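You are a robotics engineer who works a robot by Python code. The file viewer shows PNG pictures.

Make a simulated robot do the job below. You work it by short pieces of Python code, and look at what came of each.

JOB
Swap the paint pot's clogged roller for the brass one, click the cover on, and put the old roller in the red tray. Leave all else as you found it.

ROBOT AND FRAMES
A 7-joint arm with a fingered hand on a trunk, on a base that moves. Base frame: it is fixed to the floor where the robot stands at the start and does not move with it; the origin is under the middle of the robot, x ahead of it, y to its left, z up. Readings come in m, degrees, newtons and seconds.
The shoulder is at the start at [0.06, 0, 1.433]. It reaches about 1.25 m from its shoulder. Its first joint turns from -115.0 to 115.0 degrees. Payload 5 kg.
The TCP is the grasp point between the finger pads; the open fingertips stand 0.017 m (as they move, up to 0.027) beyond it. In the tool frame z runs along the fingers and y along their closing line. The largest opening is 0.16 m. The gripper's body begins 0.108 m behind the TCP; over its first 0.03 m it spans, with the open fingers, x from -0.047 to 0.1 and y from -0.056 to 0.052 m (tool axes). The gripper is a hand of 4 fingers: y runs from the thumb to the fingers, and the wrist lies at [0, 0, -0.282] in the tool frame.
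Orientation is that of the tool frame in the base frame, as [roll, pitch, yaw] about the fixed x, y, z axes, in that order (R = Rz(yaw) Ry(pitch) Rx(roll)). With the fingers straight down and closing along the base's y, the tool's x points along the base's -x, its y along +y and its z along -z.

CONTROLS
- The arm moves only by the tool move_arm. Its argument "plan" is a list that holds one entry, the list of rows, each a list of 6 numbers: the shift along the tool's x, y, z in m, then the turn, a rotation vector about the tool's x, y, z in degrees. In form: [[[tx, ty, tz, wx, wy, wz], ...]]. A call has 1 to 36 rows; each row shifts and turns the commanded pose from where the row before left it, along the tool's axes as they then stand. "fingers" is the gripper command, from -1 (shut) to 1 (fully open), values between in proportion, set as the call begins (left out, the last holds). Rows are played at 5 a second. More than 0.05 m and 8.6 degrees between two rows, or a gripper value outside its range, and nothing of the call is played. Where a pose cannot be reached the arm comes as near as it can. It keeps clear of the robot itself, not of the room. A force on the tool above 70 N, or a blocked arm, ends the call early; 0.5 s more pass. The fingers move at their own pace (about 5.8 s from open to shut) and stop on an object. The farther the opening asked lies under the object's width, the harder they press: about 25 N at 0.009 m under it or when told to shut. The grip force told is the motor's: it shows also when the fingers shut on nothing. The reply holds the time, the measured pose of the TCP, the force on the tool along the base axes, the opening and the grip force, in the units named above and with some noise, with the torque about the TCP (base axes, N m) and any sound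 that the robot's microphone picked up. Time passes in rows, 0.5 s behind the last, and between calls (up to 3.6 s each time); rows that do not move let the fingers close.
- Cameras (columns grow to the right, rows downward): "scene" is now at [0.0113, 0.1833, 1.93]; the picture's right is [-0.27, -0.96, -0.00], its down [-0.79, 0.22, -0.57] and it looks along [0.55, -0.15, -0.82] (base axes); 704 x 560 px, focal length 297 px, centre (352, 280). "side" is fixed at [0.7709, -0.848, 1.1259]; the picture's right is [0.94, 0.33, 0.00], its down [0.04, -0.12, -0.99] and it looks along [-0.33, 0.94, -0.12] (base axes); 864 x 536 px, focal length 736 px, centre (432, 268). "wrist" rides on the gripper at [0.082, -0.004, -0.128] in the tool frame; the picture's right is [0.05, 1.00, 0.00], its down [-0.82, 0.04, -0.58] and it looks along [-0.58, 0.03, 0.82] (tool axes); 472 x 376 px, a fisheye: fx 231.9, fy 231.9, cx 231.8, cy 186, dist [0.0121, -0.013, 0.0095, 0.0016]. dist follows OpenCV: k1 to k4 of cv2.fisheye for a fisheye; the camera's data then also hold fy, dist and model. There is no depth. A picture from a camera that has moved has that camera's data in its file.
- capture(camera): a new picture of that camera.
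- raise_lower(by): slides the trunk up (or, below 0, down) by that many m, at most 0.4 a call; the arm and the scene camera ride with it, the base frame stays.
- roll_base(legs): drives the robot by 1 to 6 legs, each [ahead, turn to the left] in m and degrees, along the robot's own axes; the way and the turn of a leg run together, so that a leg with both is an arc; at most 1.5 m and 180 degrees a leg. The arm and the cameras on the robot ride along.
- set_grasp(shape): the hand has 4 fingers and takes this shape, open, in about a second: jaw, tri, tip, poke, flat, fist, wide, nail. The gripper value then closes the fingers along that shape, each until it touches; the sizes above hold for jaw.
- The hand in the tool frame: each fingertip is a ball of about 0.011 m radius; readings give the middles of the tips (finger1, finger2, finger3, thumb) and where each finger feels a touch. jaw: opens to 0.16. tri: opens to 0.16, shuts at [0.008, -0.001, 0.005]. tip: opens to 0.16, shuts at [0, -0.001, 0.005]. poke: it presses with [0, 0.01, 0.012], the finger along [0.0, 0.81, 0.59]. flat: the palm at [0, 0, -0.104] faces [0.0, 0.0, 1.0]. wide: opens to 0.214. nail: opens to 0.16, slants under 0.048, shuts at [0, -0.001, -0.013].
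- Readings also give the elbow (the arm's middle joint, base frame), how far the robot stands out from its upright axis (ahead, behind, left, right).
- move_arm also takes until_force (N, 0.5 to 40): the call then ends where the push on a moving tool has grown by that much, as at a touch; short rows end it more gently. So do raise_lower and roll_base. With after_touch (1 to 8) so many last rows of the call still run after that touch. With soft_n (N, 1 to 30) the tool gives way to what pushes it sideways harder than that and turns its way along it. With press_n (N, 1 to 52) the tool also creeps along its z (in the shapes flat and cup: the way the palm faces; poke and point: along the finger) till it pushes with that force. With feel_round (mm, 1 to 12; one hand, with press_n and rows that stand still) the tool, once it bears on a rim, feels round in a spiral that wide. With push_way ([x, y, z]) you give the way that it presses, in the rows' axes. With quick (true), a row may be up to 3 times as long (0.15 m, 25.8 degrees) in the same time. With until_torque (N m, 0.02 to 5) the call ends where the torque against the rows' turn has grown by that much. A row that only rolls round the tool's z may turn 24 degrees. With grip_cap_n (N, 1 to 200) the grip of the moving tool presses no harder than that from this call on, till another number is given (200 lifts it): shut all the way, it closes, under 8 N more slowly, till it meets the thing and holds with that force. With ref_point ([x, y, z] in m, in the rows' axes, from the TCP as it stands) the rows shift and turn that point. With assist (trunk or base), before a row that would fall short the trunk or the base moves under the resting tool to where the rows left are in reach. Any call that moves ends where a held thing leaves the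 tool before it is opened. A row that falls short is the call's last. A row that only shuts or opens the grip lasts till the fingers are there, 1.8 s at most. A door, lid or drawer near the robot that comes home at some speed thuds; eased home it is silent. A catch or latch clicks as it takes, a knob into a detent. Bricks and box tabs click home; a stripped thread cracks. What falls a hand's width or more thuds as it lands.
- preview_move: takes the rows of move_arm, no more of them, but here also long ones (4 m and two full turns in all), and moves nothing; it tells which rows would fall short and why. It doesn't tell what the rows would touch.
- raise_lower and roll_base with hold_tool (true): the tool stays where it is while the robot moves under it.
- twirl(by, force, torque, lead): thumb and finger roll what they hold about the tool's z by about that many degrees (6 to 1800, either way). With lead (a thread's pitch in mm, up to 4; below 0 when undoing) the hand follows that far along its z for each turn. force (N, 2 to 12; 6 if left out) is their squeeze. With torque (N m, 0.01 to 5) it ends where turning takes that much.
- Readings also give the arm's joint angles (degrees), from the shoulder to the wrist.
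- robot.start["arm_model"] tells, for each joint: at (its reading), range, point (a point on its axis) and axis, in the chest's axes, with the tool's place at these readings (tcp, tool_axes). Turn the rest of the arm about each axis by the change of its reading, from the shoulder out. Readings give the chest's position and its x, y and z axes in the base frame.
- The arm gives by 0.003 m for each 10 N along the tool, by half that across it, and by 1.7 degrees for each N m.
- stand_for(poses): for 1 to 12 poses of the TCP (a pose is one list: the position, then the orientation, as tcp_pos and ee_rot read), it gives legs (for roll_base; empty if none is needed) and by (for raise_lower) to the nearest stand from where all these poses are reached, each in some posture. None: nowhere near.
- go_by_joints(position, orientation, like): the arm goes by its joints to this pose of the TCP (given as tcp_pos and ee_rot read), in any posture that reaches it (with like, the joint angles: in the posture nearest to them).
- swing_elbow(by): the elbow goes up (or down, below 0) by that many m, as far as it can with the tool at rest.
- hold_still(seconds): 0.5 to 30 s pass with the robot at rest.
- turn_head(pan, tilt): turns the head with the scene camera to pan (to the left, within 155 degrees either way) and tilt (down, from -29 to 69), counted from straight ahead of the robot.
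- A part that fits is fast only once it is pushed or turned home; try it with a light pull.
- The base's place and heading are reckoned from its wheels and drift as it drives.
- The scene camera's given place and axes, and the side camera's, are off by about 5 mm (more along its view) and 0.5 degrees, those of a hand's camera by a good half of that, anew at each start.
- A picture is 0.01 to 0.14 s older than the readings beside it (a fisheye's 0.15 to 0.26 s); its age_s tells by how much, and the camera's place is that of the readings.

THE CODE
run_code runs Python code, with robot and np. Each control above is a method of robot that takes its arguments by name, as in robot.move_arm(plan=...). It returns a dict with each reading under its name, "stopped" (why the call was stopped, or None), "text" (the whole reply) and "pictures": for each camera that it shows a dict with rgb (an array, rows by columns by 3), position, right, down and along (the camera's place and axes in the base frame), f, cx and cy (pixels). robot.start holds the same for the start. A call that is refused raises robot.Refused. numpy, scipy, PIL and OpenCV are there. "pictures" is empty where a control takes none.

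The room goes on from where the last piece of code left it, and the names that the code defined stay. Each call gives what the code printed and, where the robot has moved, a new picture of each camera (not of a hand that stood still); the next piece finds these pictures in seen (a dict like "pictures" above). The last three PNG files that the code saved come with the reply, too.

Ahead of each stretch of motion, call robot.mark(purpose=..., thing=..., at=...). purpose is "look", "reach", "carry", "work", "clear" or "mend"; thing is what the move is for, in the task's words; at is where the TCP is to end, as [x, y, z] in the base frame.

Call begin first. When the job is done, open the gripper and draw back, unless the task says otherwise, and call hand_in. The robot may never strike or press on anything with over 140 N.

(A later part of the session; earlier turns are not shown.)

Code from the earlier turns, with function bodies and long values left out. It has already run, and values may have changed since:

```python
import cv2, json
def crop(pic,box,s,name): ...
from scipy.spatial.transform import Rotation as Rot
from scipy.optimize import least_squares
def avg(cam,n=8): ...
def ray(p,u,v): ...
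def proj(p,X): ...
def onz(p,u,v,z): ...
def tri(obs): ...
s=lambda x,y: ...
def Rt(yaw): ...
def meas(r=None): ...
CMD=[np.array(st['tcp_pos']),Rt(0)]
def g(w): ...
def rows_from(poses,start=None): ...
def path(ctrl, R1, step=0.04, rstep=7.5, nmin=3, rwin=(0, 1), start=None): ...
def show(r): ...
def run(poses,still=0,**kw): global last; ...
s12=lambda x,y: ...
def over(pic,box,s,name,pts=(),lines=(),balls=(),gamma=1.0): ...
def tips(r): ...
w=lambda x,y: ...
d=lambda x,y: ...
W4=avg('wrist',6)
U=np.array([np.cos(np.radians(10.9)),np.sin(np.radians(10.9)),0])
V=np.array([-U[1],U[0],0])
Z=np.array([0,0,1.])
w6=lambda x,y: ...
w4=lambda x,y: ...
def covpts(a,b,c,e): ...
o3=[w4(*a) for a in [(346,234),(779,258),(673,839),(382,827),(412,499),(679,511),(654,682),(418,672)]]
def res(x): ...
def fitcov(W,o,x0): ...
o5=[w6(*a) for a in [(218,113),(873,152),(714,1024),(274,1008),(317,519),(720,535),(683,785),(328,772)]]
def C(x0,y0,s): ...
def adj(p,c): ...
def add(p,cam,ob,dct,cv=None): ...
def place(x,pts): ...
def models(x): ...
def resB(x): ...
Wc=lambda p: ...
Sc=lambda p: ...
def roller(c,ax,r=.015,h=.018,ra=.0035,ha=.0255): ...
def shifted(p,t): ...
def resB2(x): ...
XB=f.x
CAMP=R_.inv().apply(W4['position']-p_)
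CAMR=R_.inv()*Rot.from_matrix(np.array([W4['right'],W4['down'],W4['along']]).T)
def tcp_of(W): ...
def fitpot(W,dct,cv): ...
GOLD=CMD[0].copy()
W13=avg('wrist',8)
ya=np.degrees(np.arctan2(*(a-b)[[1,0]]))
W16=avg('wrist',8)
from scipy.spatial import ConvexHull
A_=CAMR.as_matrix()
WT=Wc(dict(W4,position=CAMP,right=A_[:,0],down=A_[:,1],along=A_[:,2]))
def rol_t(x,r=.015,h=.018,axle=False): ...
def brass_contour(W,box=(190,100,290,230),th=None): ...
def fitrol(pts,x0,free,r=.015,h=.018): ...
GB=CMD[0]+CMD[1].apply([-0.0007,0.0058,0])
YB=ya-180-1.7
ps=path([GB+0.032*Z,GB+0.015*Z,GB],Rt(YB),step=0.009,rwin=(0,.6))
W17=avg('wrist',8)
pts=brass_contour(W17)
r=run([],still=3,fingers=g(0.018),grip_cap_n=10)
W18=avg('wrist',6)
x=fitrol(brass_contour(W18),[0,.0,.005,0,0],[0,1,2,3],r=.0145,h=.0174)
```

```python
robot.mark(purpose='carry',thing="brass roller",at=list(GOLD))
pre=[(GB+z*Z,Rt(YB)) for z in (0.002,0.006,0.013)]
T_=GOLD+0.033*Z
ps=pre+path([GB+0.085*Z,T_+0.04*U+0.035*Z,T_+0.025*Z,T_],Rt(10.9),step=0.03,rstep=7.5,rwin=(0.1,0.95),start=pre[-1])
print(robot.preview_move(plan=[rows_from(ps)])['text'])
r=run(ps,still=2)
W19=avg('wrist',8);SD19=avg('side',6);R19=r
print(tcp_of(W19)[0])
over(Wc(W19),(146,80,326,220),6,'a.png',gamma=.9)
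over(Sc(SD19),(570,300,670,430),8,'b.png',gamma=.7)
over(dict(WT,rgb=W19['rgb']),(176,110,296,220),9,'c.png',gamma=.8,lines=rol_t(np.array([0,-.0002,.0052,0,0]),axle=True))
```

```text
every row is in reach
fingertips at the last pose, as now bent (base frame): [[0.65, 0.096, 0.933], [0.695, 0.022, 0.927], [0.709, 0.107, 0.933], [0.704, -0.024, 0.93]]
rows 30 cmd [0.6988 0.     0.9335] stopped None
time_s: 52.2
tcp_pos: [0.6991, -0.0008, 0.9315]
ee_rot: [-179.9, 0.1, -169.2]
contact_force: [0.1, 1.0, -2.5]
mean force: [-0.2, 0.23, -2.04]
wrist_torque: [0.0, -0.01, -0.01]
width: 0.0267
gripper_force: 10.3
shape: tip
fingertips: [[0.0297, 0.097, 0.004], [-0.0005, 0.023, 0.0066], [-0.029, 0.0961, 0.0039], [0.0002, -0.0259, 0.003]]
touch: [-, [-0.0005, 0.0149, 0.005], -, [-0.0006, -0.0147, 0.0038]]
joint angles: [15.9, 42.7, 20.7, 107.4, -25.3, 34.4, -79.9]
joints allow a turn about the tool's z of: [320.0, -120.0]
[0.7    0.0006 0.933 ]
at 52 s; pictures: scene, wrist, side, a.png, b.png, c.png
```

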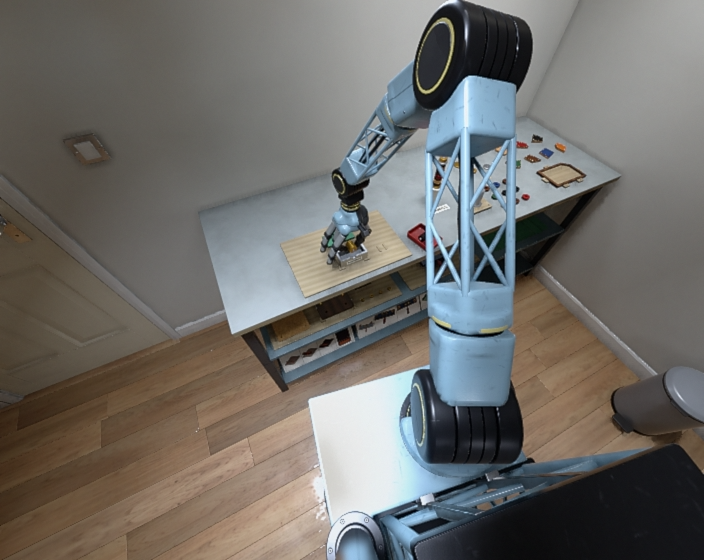

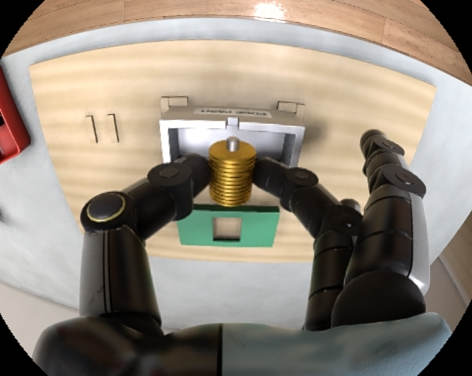

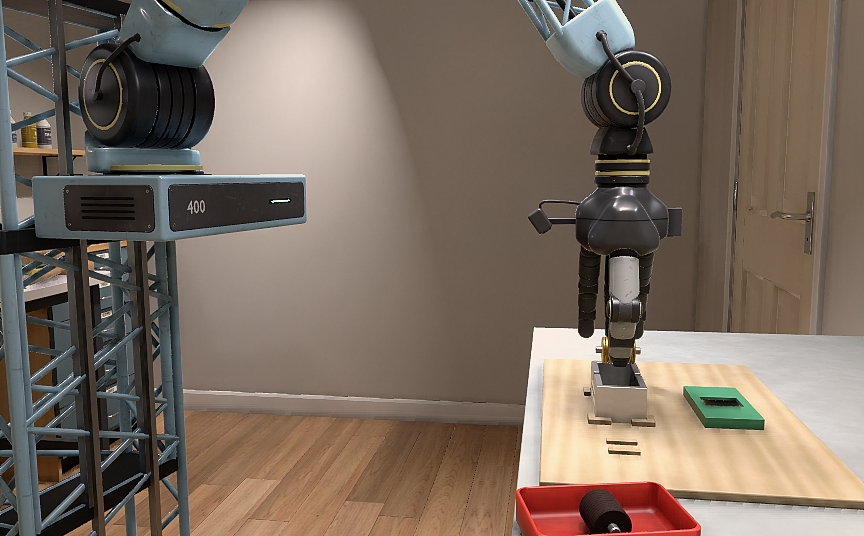

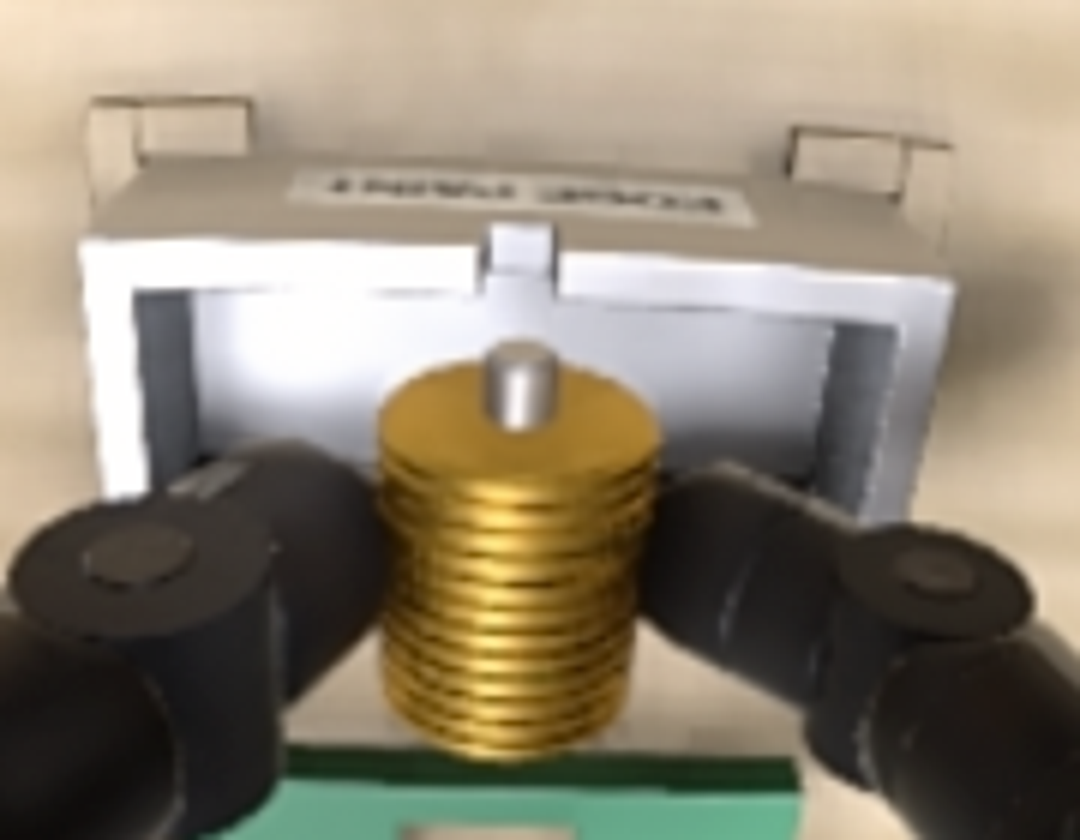

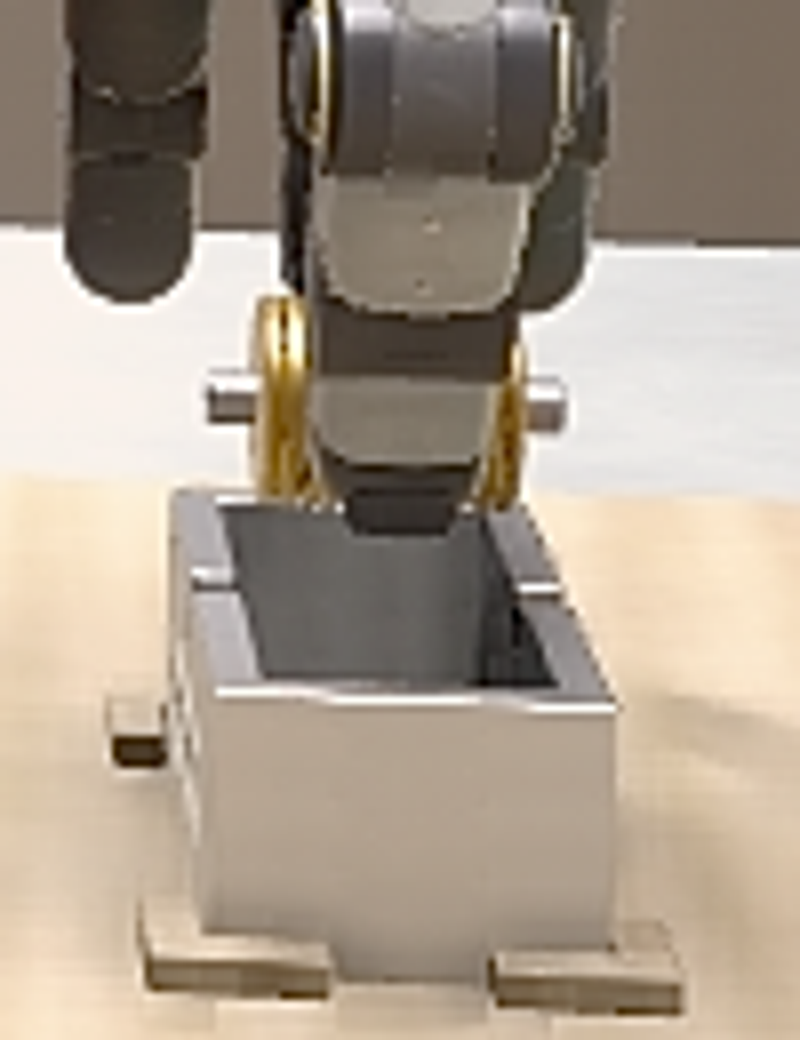

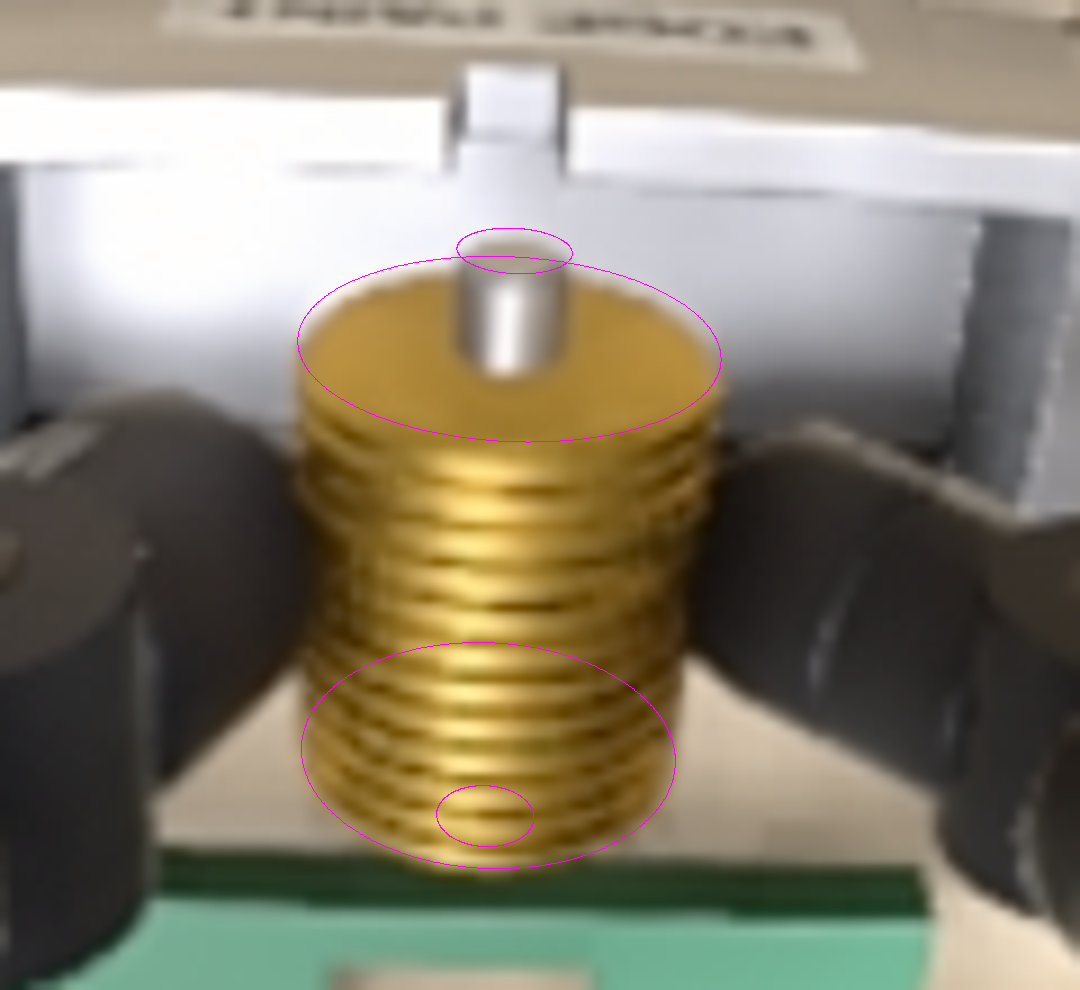

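```python
G2=GOLD+0.0004*V
ps=path([G2+0.025*Z,G2+0.0115*Z],Rt(10.9),step=0.005)
r=run(ps,still=1,until_force=3)
W20=avg('wrist',6);SD20=avg('side',4);R20=r
over(Wc(W20),(146,100,326,220),6,'a.png',gamma=1)
over(Sc(SD20),(570,300,670,430),8,'b.png',gamma=.7)
```

```text
rows 7 cmd [0.6987 0.0004 0.912 ] stopped None
time_s: 53.8
tcp_pos: [0.6986, 0.0006, 0.911]
ee_rot: [-179.9, 0.1, -169.2]
contact_force: [-0.5, -0.3, -2.9]
wrist_torque: [0.0, -0.01, -0.01]
width: 0.0267
gripper_force: 9.7
shape: tip
fingertips: [[0.0297, 0.097, 0.004], [-0.0005, 0.023, 0.0066], [-0.029, 0.0961, 0.0039], [0.0002, -0.0259, 0.003]]
touch: [-, [0.0001, 0.0158, 0.0047], -, [0.0001, -0.0152, 0.0041]]
joint angles: [15.1, 44.6, 19.7, 107.2, -26.2, 32.6, -79.1]
joints allow a turn about the tool's z of: [320.0, -120.0]
at 54 s; pictures: scene, wrist, side, a.png, b.png
```

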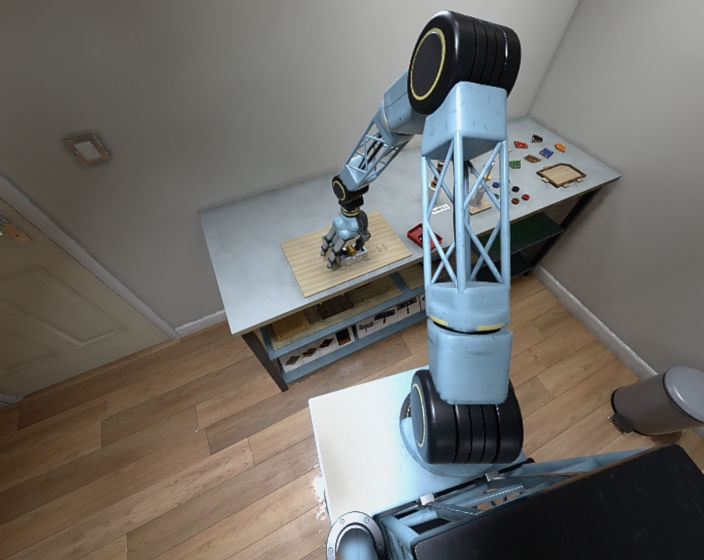

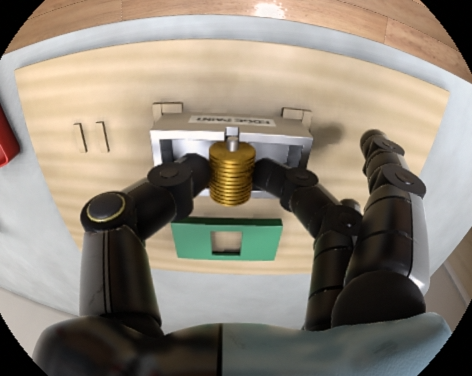

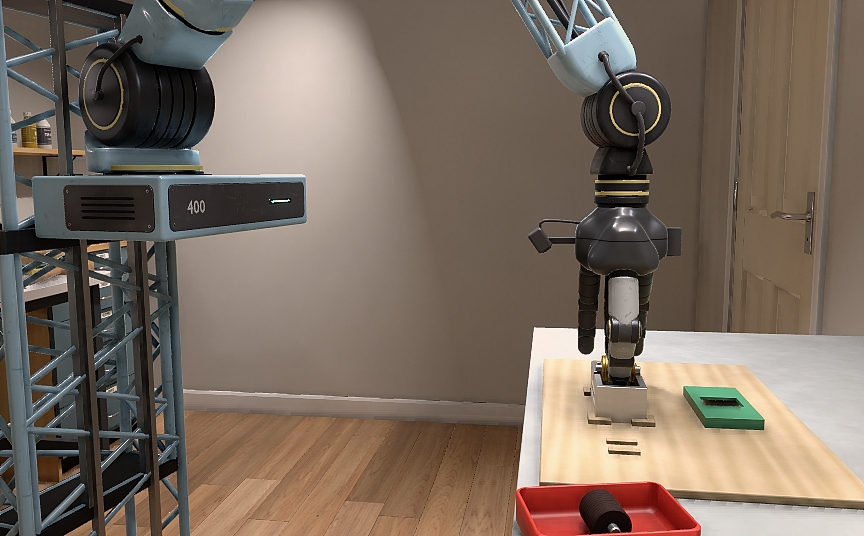

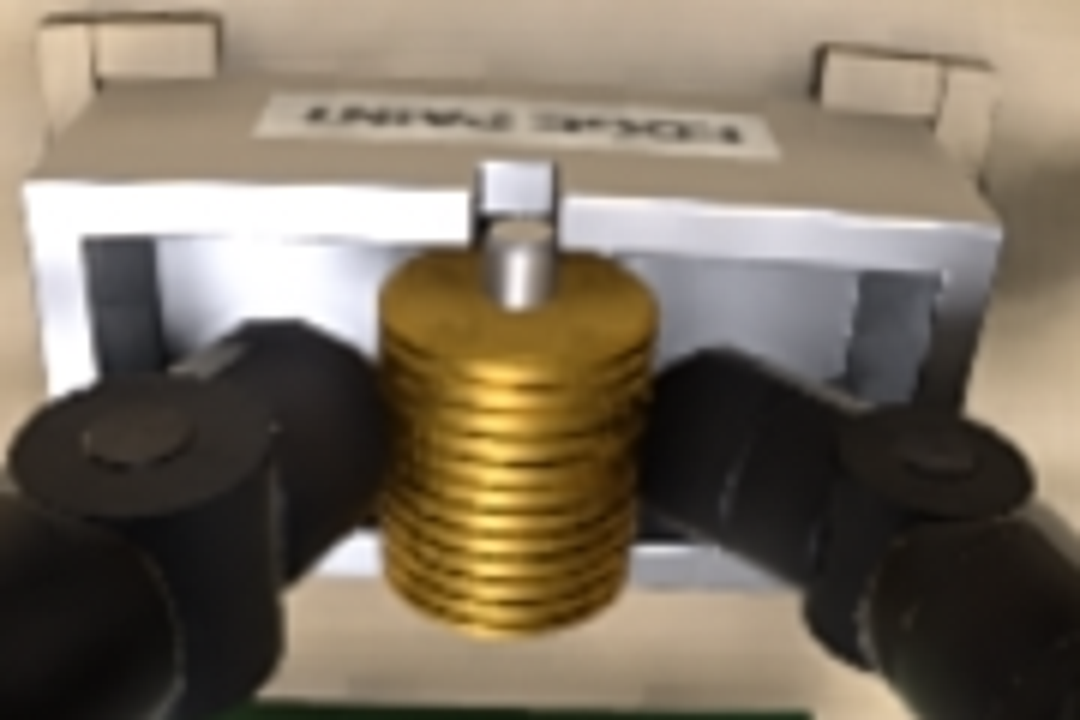

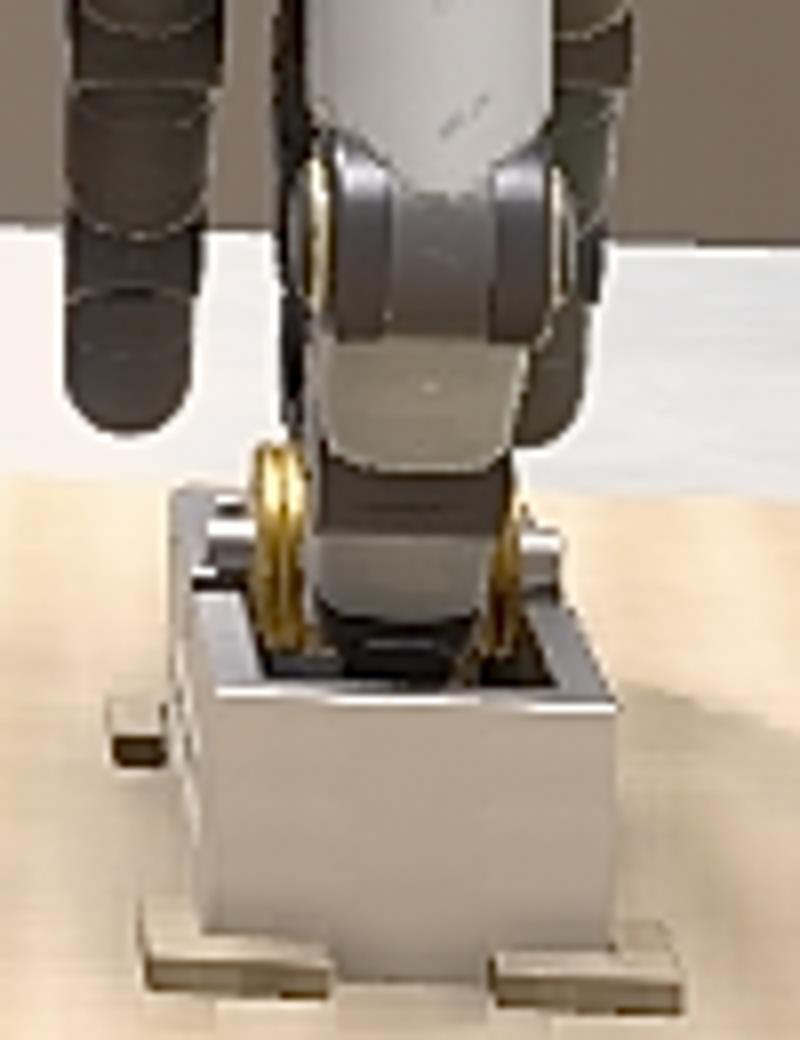

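```python
ps=[(GOLD+z*Z,Rt(10.9)) for z in (0.0095,0.0075,0.0055,0.0035,0.002,0.0008,-0.0003,-0.0013,-0.0023)]
r=run(ps,until_force=3.5)
W21=avg('wrist',6);SD21=avg('side',4);R21=r
over(Wc(W21),(146,100,326,220),6,'a.png',gamma=.8)
over(Sc(SD21),(570,300,670,430),8,'b.png',gamma=.7)
```

```text
rows 9 cmd [0.6996 0.0002 0.9005] stopped stopped in row 9: the force on the tool changed by as much as was asked; the commanded pose now lies on the row's line, as far along as the tool got
time_s: 56.2
tcp_pos: [0.6996, 0.0002, 0.9005]
ee_rot: [-179.9, 0.1, -169.2]
contact_force: [0.7, -0.6, -1.1]
wrist_torque: [0.02, 0.05, 0.01]
width: 0.0267
gripper_force: 9.7
shape: tip
fingertips: [[0.0297, 0.097, 0.004], [-0.0005, 0.023, 0.0066], [-0.029, 0.0961, 0.0039], [0.0002, -0.0259, 0.003]]
touch: [-, [-0.0009, 0.0151, 0.005], -, [-0.0006, -0.0149, 0.0041]]
joint angles: [14.7, 45.5, 19.2, 107.1, -26.6, 31.7, -78.8]
joints allow a turn about the tool's z of: [320.0, -120.0]
stopped in row 9: the force on the tool changed by as much as was asked; the commanded pose now lies on the row's line, as far along as the tool got
at 56 s; pictures: scene, wrist, side, a.png, b.png
```

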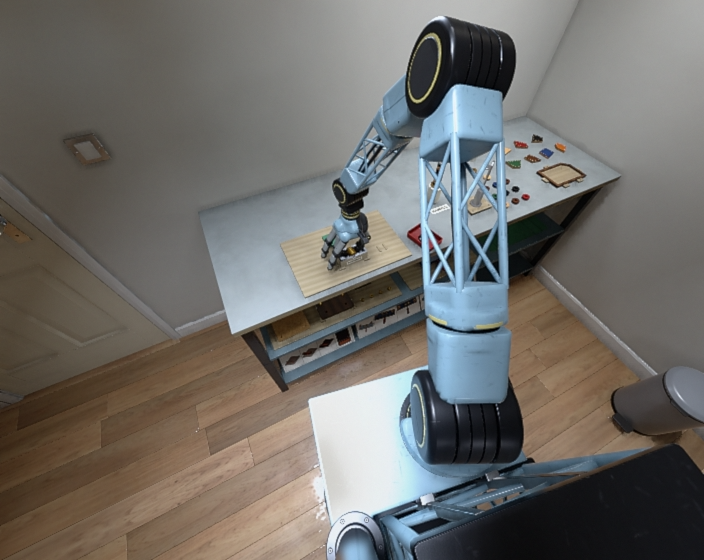

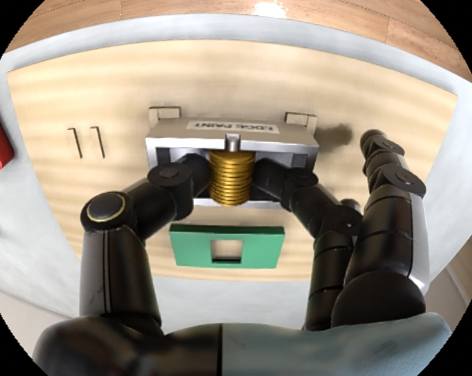

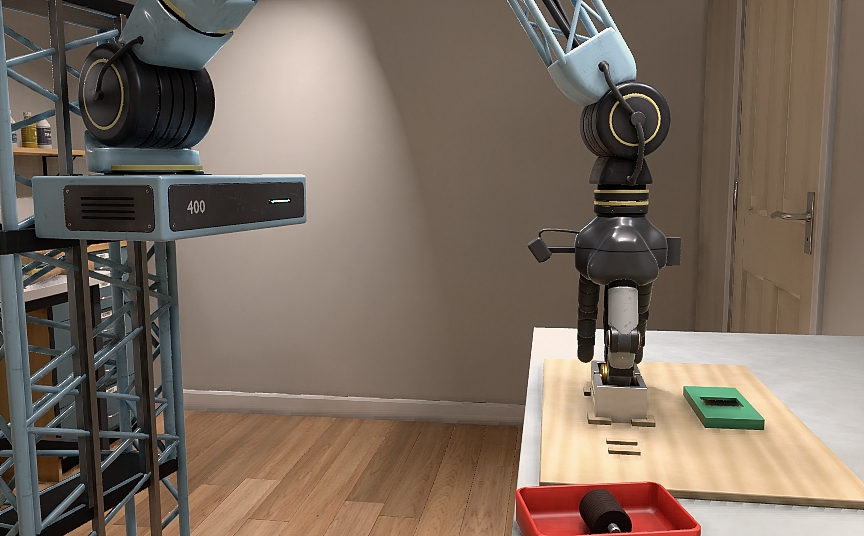

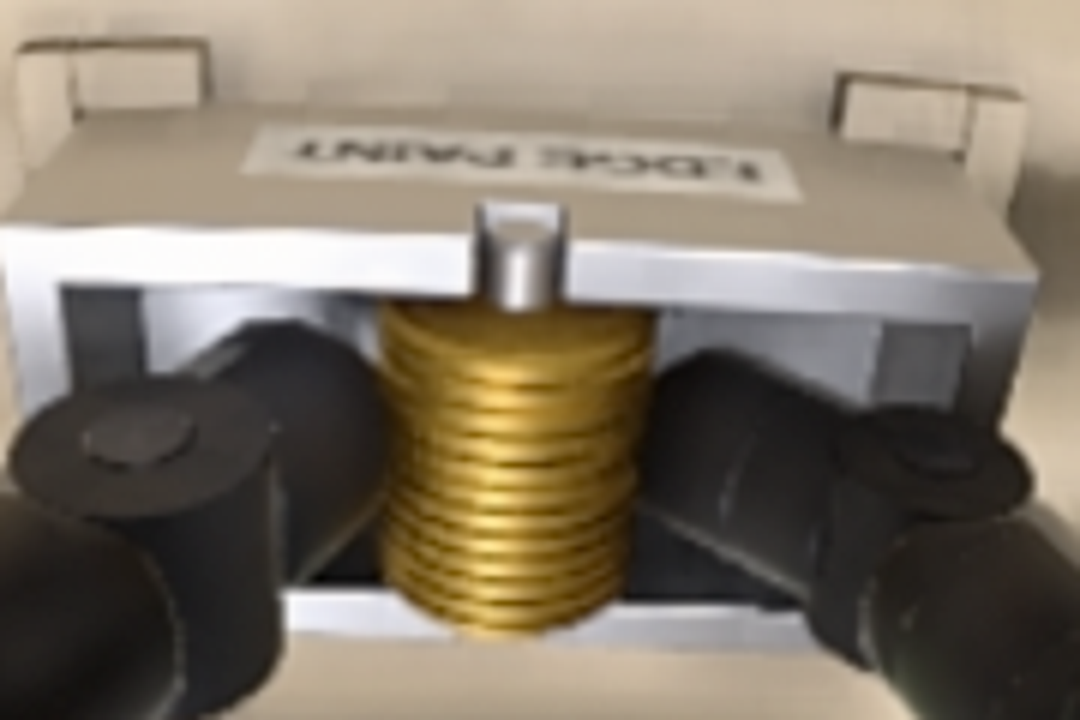

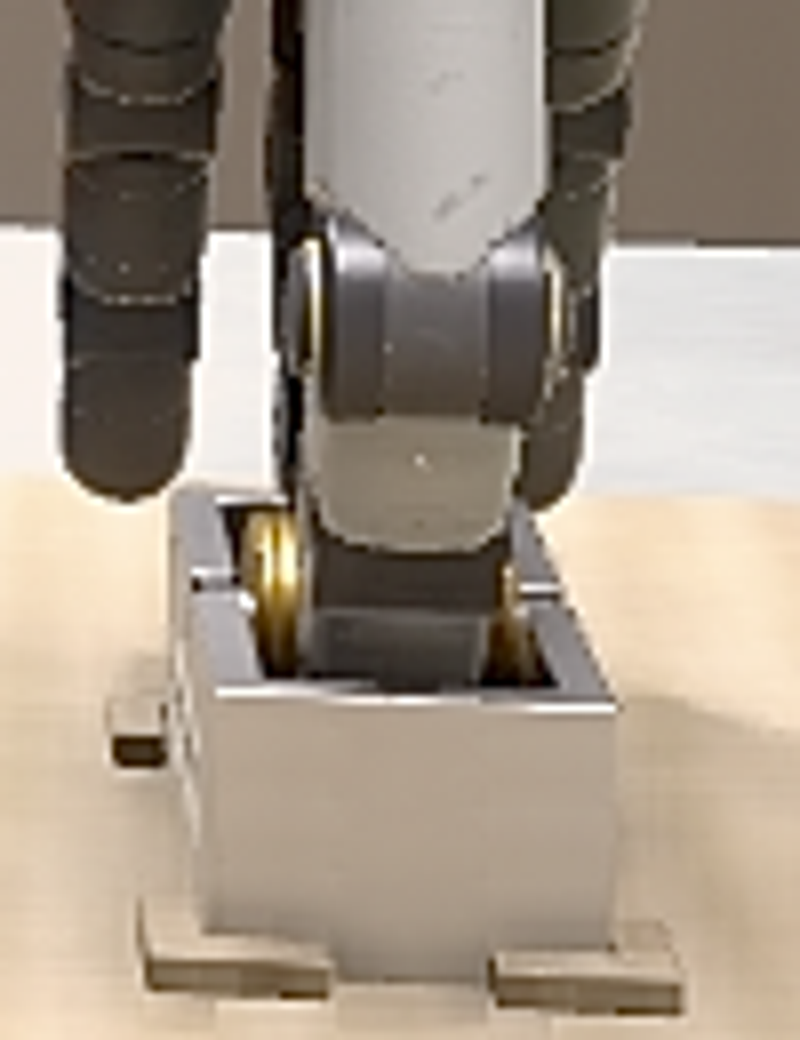

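```python
CMD[0]=np.array([GOLD[0],GOLD[1],0.9003])
robot.mark(purpose='clear',thing="brass roller",at=list(GOLD+0.045*Z))
ps=[(GOLD+z*Z,Rt(10.9)) for z in (-0.0002,-0.0002,0,0.001,0.004,0.010,0.019,0.031,0.041,0.045)]
r=run(ps,fingers=g(0.036))
PK=np.r_[XB[29:31],0.905]
robot.mark(purpose='reach',thing="paint pot's cover",at=[PK[0],PK[1],0.876])
r=robot.set_grasp(shape='jaw');last=r
W22=avg('wrist',4);over(Wc(W22),(146,70,326,200),6,'c.png',gamma=1)
ps=path([PK+0.045*Z-0.02*U,PK+0.04*Z,PK],Rt(-78),step=0.03,rstep=7,nmin=17,rwin=(0,.85))
print(np.array([np.r_[(p-GOLD)@U,p[2],R.as_euler('xyz',degrees=True)[2]] for p,R in ps]))
r=run(ps,still=1,fingers=g(0.072))
W23=avg('wrist',6);SD23=avg('side',6);R23=r
over(W23,(146,50,326,230),6,'a.png',gamma=.9)
over(SD23,(570,330,790,450),6,'b.png',gamma=.8)
```

```text
rows 10 cmd [0.6988 0.     0.9455] stopped None
time_s: 59.5
tcp_pos: [0.6993, -0.0002, 0.946]
ee_rot: [-179.9, 0.1, -169.2]
contact_force: [0.1, -0.7, -0.3]
wrist_torque: [0.02, 0.02, 0.0]
width: 0.0371
gripper_force: 0.1
shape: tip
fingertips: [[0.0301, 0.1226, -0.0131], [-0.0001, 0.0289, 0.0064], [-0.0296, 0.1212, -0.0131], [0.0001, -0.0304, 0.0039]]
joint angles: [16.4, 41.6, 21.4, 107.4, -24.8, 35.5, -80.2]
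joints allow a turn about the tool's z of: [320.0, -120.0]
[[   0.0009    0.9455 -169.7973]
 [   0.0038    0.9457 -171.889 ]
 [   0.0085    0.9459 -175.3753]
 [   0.015     0.9461  179.7439]
 [   0.0235    0.9464  173.4686]
 [   0.0329    0.9467  166.4961]
 [   0.0423    0.9468  159.5235]
 [   0.0517    0.9468  152.551 ]
 [   0.0611    0.9466  145.5784]
 [   0.0705    0.9461  138.6059]
 [   0.0798    0.9451  131.6333]
 [   0.089     0.9433  124.6608]
 [   0.0979    0.9403  117.6882]
 [   0.1059    0.9353  110.7157]
 [   0.1116    0.9279  103.7431]
 [   0.1144    0.92    102.    ]
 [   0.1153    0.9135  102.    ]
 [   0.1156    0.9088  102.    ]
 [   0.1157    0.9059  102.    ]
 [   0.1157    0.905   102.    ]]
rows 21 cmd [0.8125 0.0216 0.905 ] stopped None
time_s: 64.8
tcp_pos: [0.8141, 0.0222, 0.9051]
ee_rot: [180.0, -0.2, 102.2]
contact_force: [0.0, -0.3, 0.1]
wrist_torque: [-0.06, -0.02, 0.03]
width: 0.0716
gripper_force: 0.0
shape: jaw
fingertips: [[0.0297, 0.0467, 0.0068], [-0.0005, 0.0462, 0.0075], [-0.03, 0.0455, 0.0075], [-0.0008, -0.0486, 0.0035]]
joint angles: [-1.4, 51.9, 0.4, 87.3, -0.4, 40.9, -10.3]
joints allow a turn about the tool's z of: [220.0, -200.0]
at 65 s; pictures: scene, wrist, side, c.png, a.png, b.png
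```

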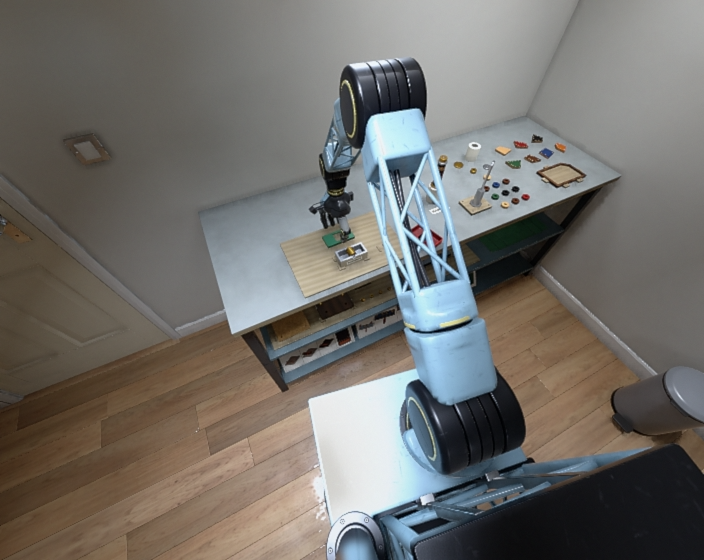

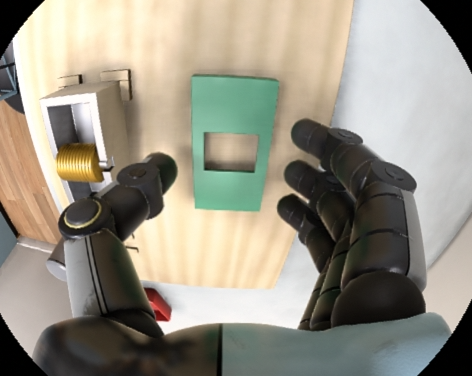

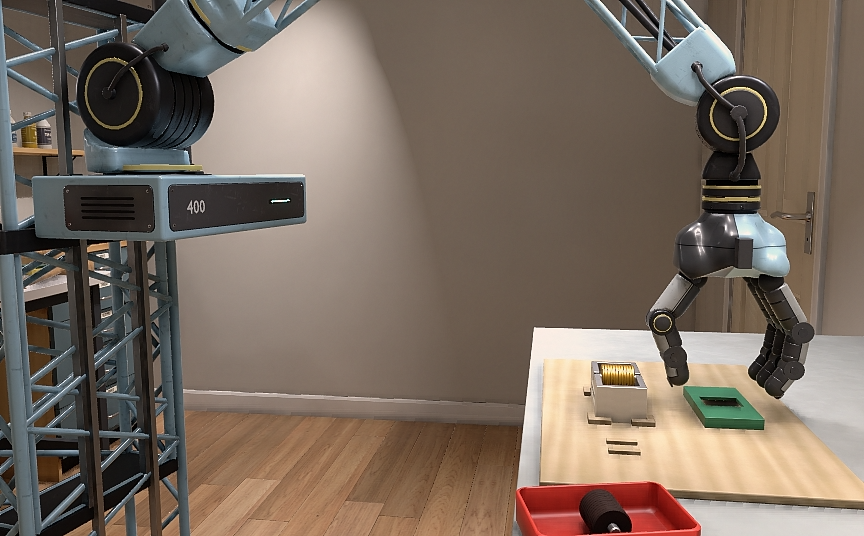

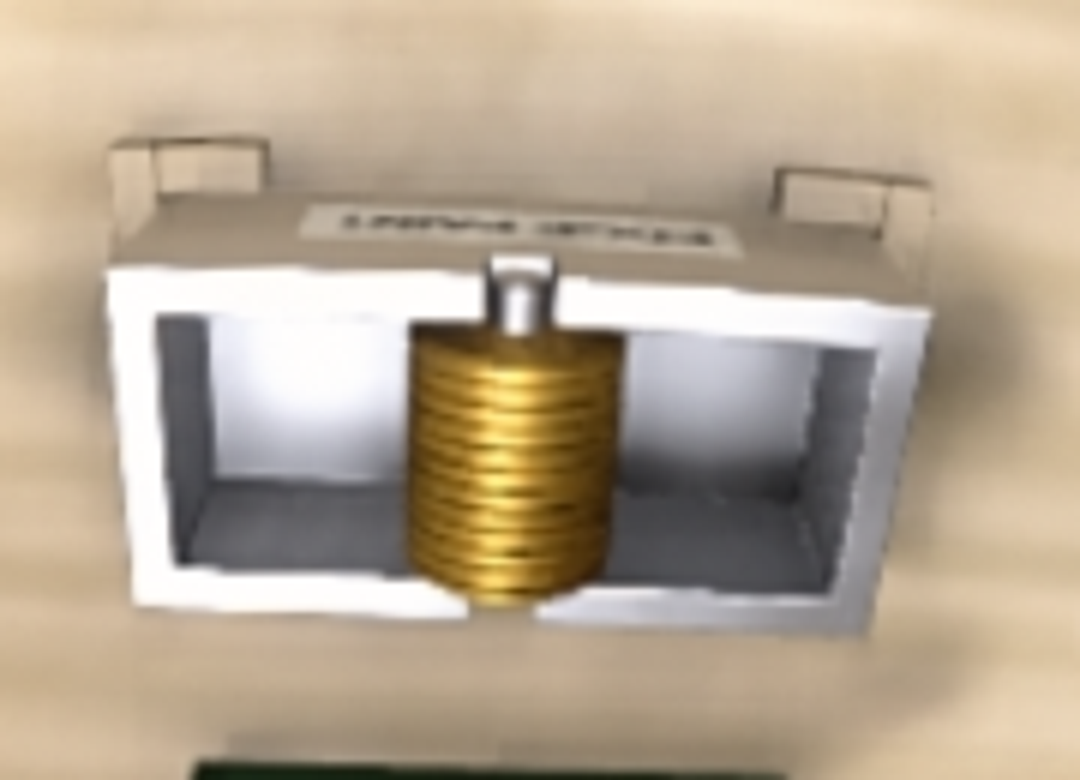

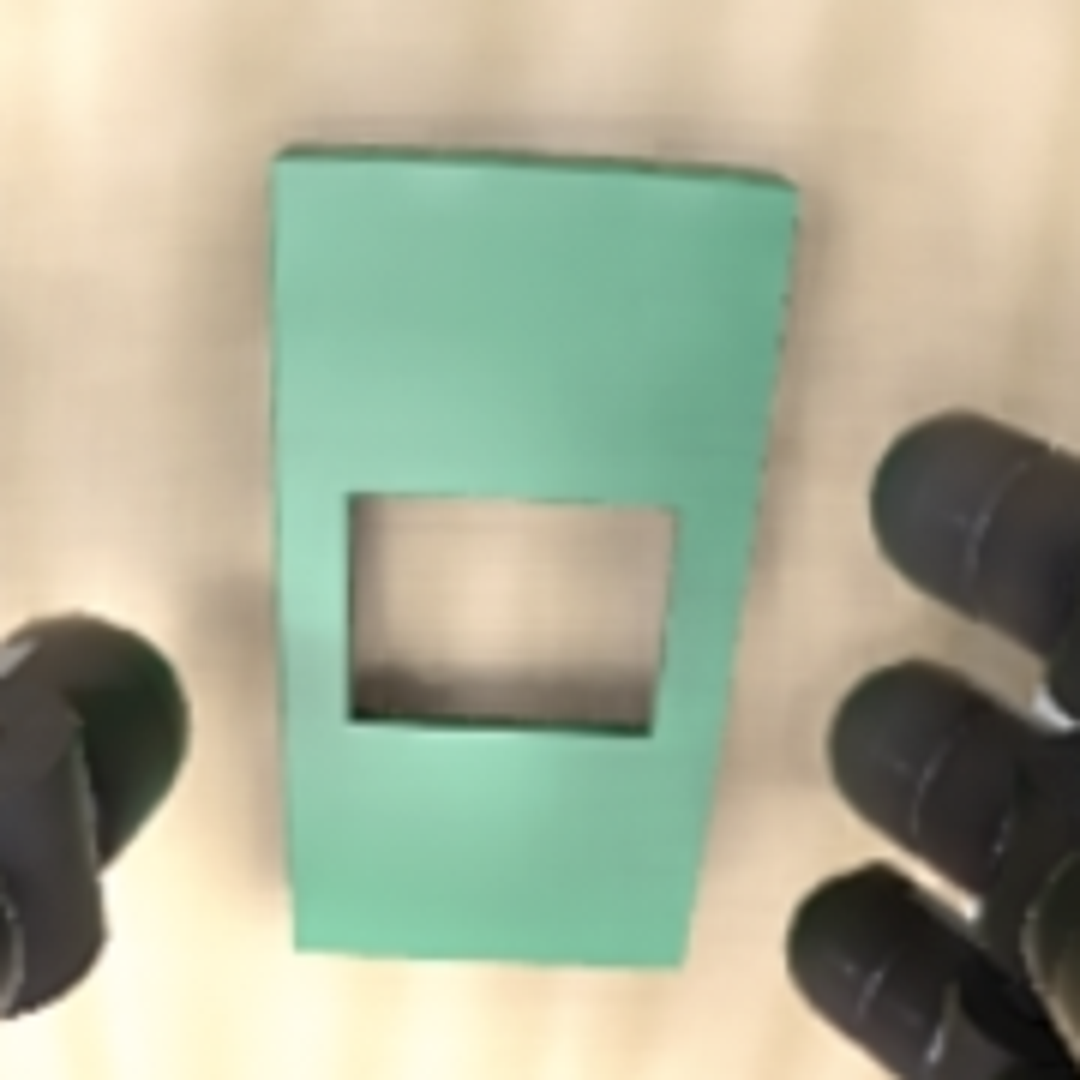

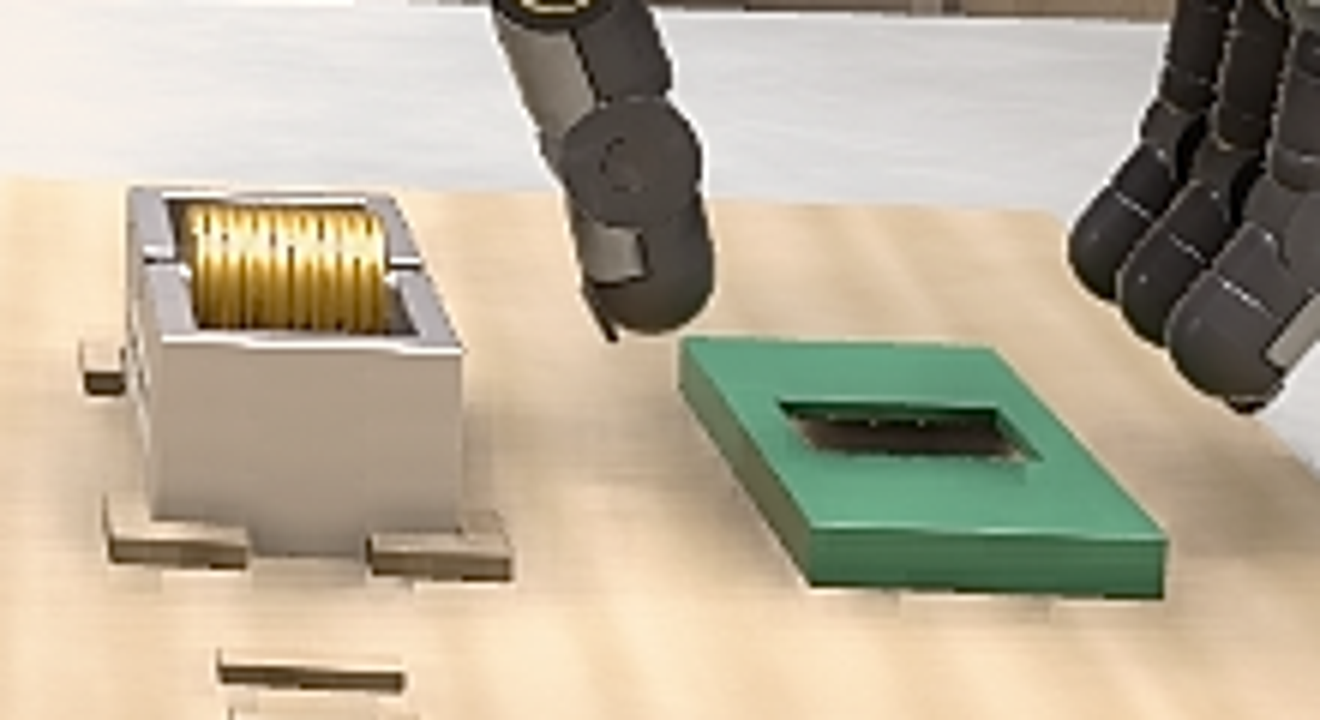

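```python
DIM=XB[12:16].copy()
RC=Rot.from_matrix(np.array([[0,1.,0],[1,0,0],[0,0,-1]]))  # cover axes (u,v,up) in the tool frame
def cov_t(x): return x[:3]+(Rot.from_euler('xyz',x[3:6],degrees=True)*RC).apply(covpts(*DIM))
def fitcov_t(o,z0=0):
    ok=[i for i,a in enumerate(o) if a is not None]
    f=least_squares(lambda x:(proj(WT,cov_t(x)[ok])-np.array([o[i] for i in ok])).ravel(),[0,0,z0,0,0,0],x_scale=[1,1,1,1000,1000,1000])
    print(f.x,np.abs(f.fun).max().round(2));return f.x
x3=fitcov_t(o3);x5=fitcov_t(o5)
c23=C(146,50,6)
x=fitcov_t([c23(*a) for a in [(273,158),(800,189),(683,968),(294,950),(345,490),(681,508),(653,740),(346,724)]],.03)
GC=CMD[0]+CMD[1].apply([x[0],x[1],0]);GC[2]=0.876;YC=-78-x[5]*0.7
print(GC,YC);assert np.linalg.norm(x[:2])<0.004
robot.mark(purpose='reach',thing="paint pot's cover",at=list(GC))
ps=path([GC+0.02*Z,GC+0.005*Z],Rt(YC),step=0.005)+[(GC+z*Z,Rt(YC)) for z in (0.003,0.0015,0.0,-0.001,-0.002,-0.003,-0.004)]
r=run(ps,fingers=g(0.067),until_force=3)
W24=avg('wrist',6);SD24=avg('side',6);R24=r
over(W24,(146,70,326,250),6,'a.png',gamma=.9)
over(SD24,(650,350,810,450),8,'b.png',gamma=.8)
```

```text
[-0.0012 -0.0001 -0.0018  0.1358 -0.1069  0.3691] 0.27
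[-0.0013  0.0001 -0.0029  0.3479  0.1364  0.3141] 0.59
[ 0.0007 -0.0011  0.0313  0.0534  0.0944  0.6627] 0.34
[0.8113 0.0221 0.876 ] -78.4639119583114
rows 14 cmd [0.812  0.0223 0.8779] stopped stopped in row 11: the force on the tool changed by as much as was asked; the commanded pose now lies on the row's line, as far along as the tool got
time_s: 67.4
tcp_pos: [0.812, 0.0223, 0.8779]
ee_rot: [179.9, 0.0, 101.7]
contact_force: [-0.3, -0.5, 0.0]
wrist_torque: [0.04, -0.06, 0.0]
width: 0.0667
gripper_force: 0.0
shape: jaw
fingertips: [[0.0295, 0.0435, 0.0073], [-0.0004, 0.044, 0.0057], [-0.0297, 0.0436, 0.0058], [-0.0004, -0.0461, 0.0044]]
touch: [[0.0289, 0.0439, 0.0188], -, [-0.0311, 0.0435, 0.0195], -]
joint angles: [-1.5, 54.0, 0.3, 87.1, -0.2, 38.8, -9.8]
joints allow a turn about the tool's z of: [220.0, -200.0]
stopped in row 11: the force on the tool changed by as much as was asked; the commanded pose now lies on the row's line, as far along as the tool got
at 67 s; pictures: scene, wrist, side, a.png, b.png
```

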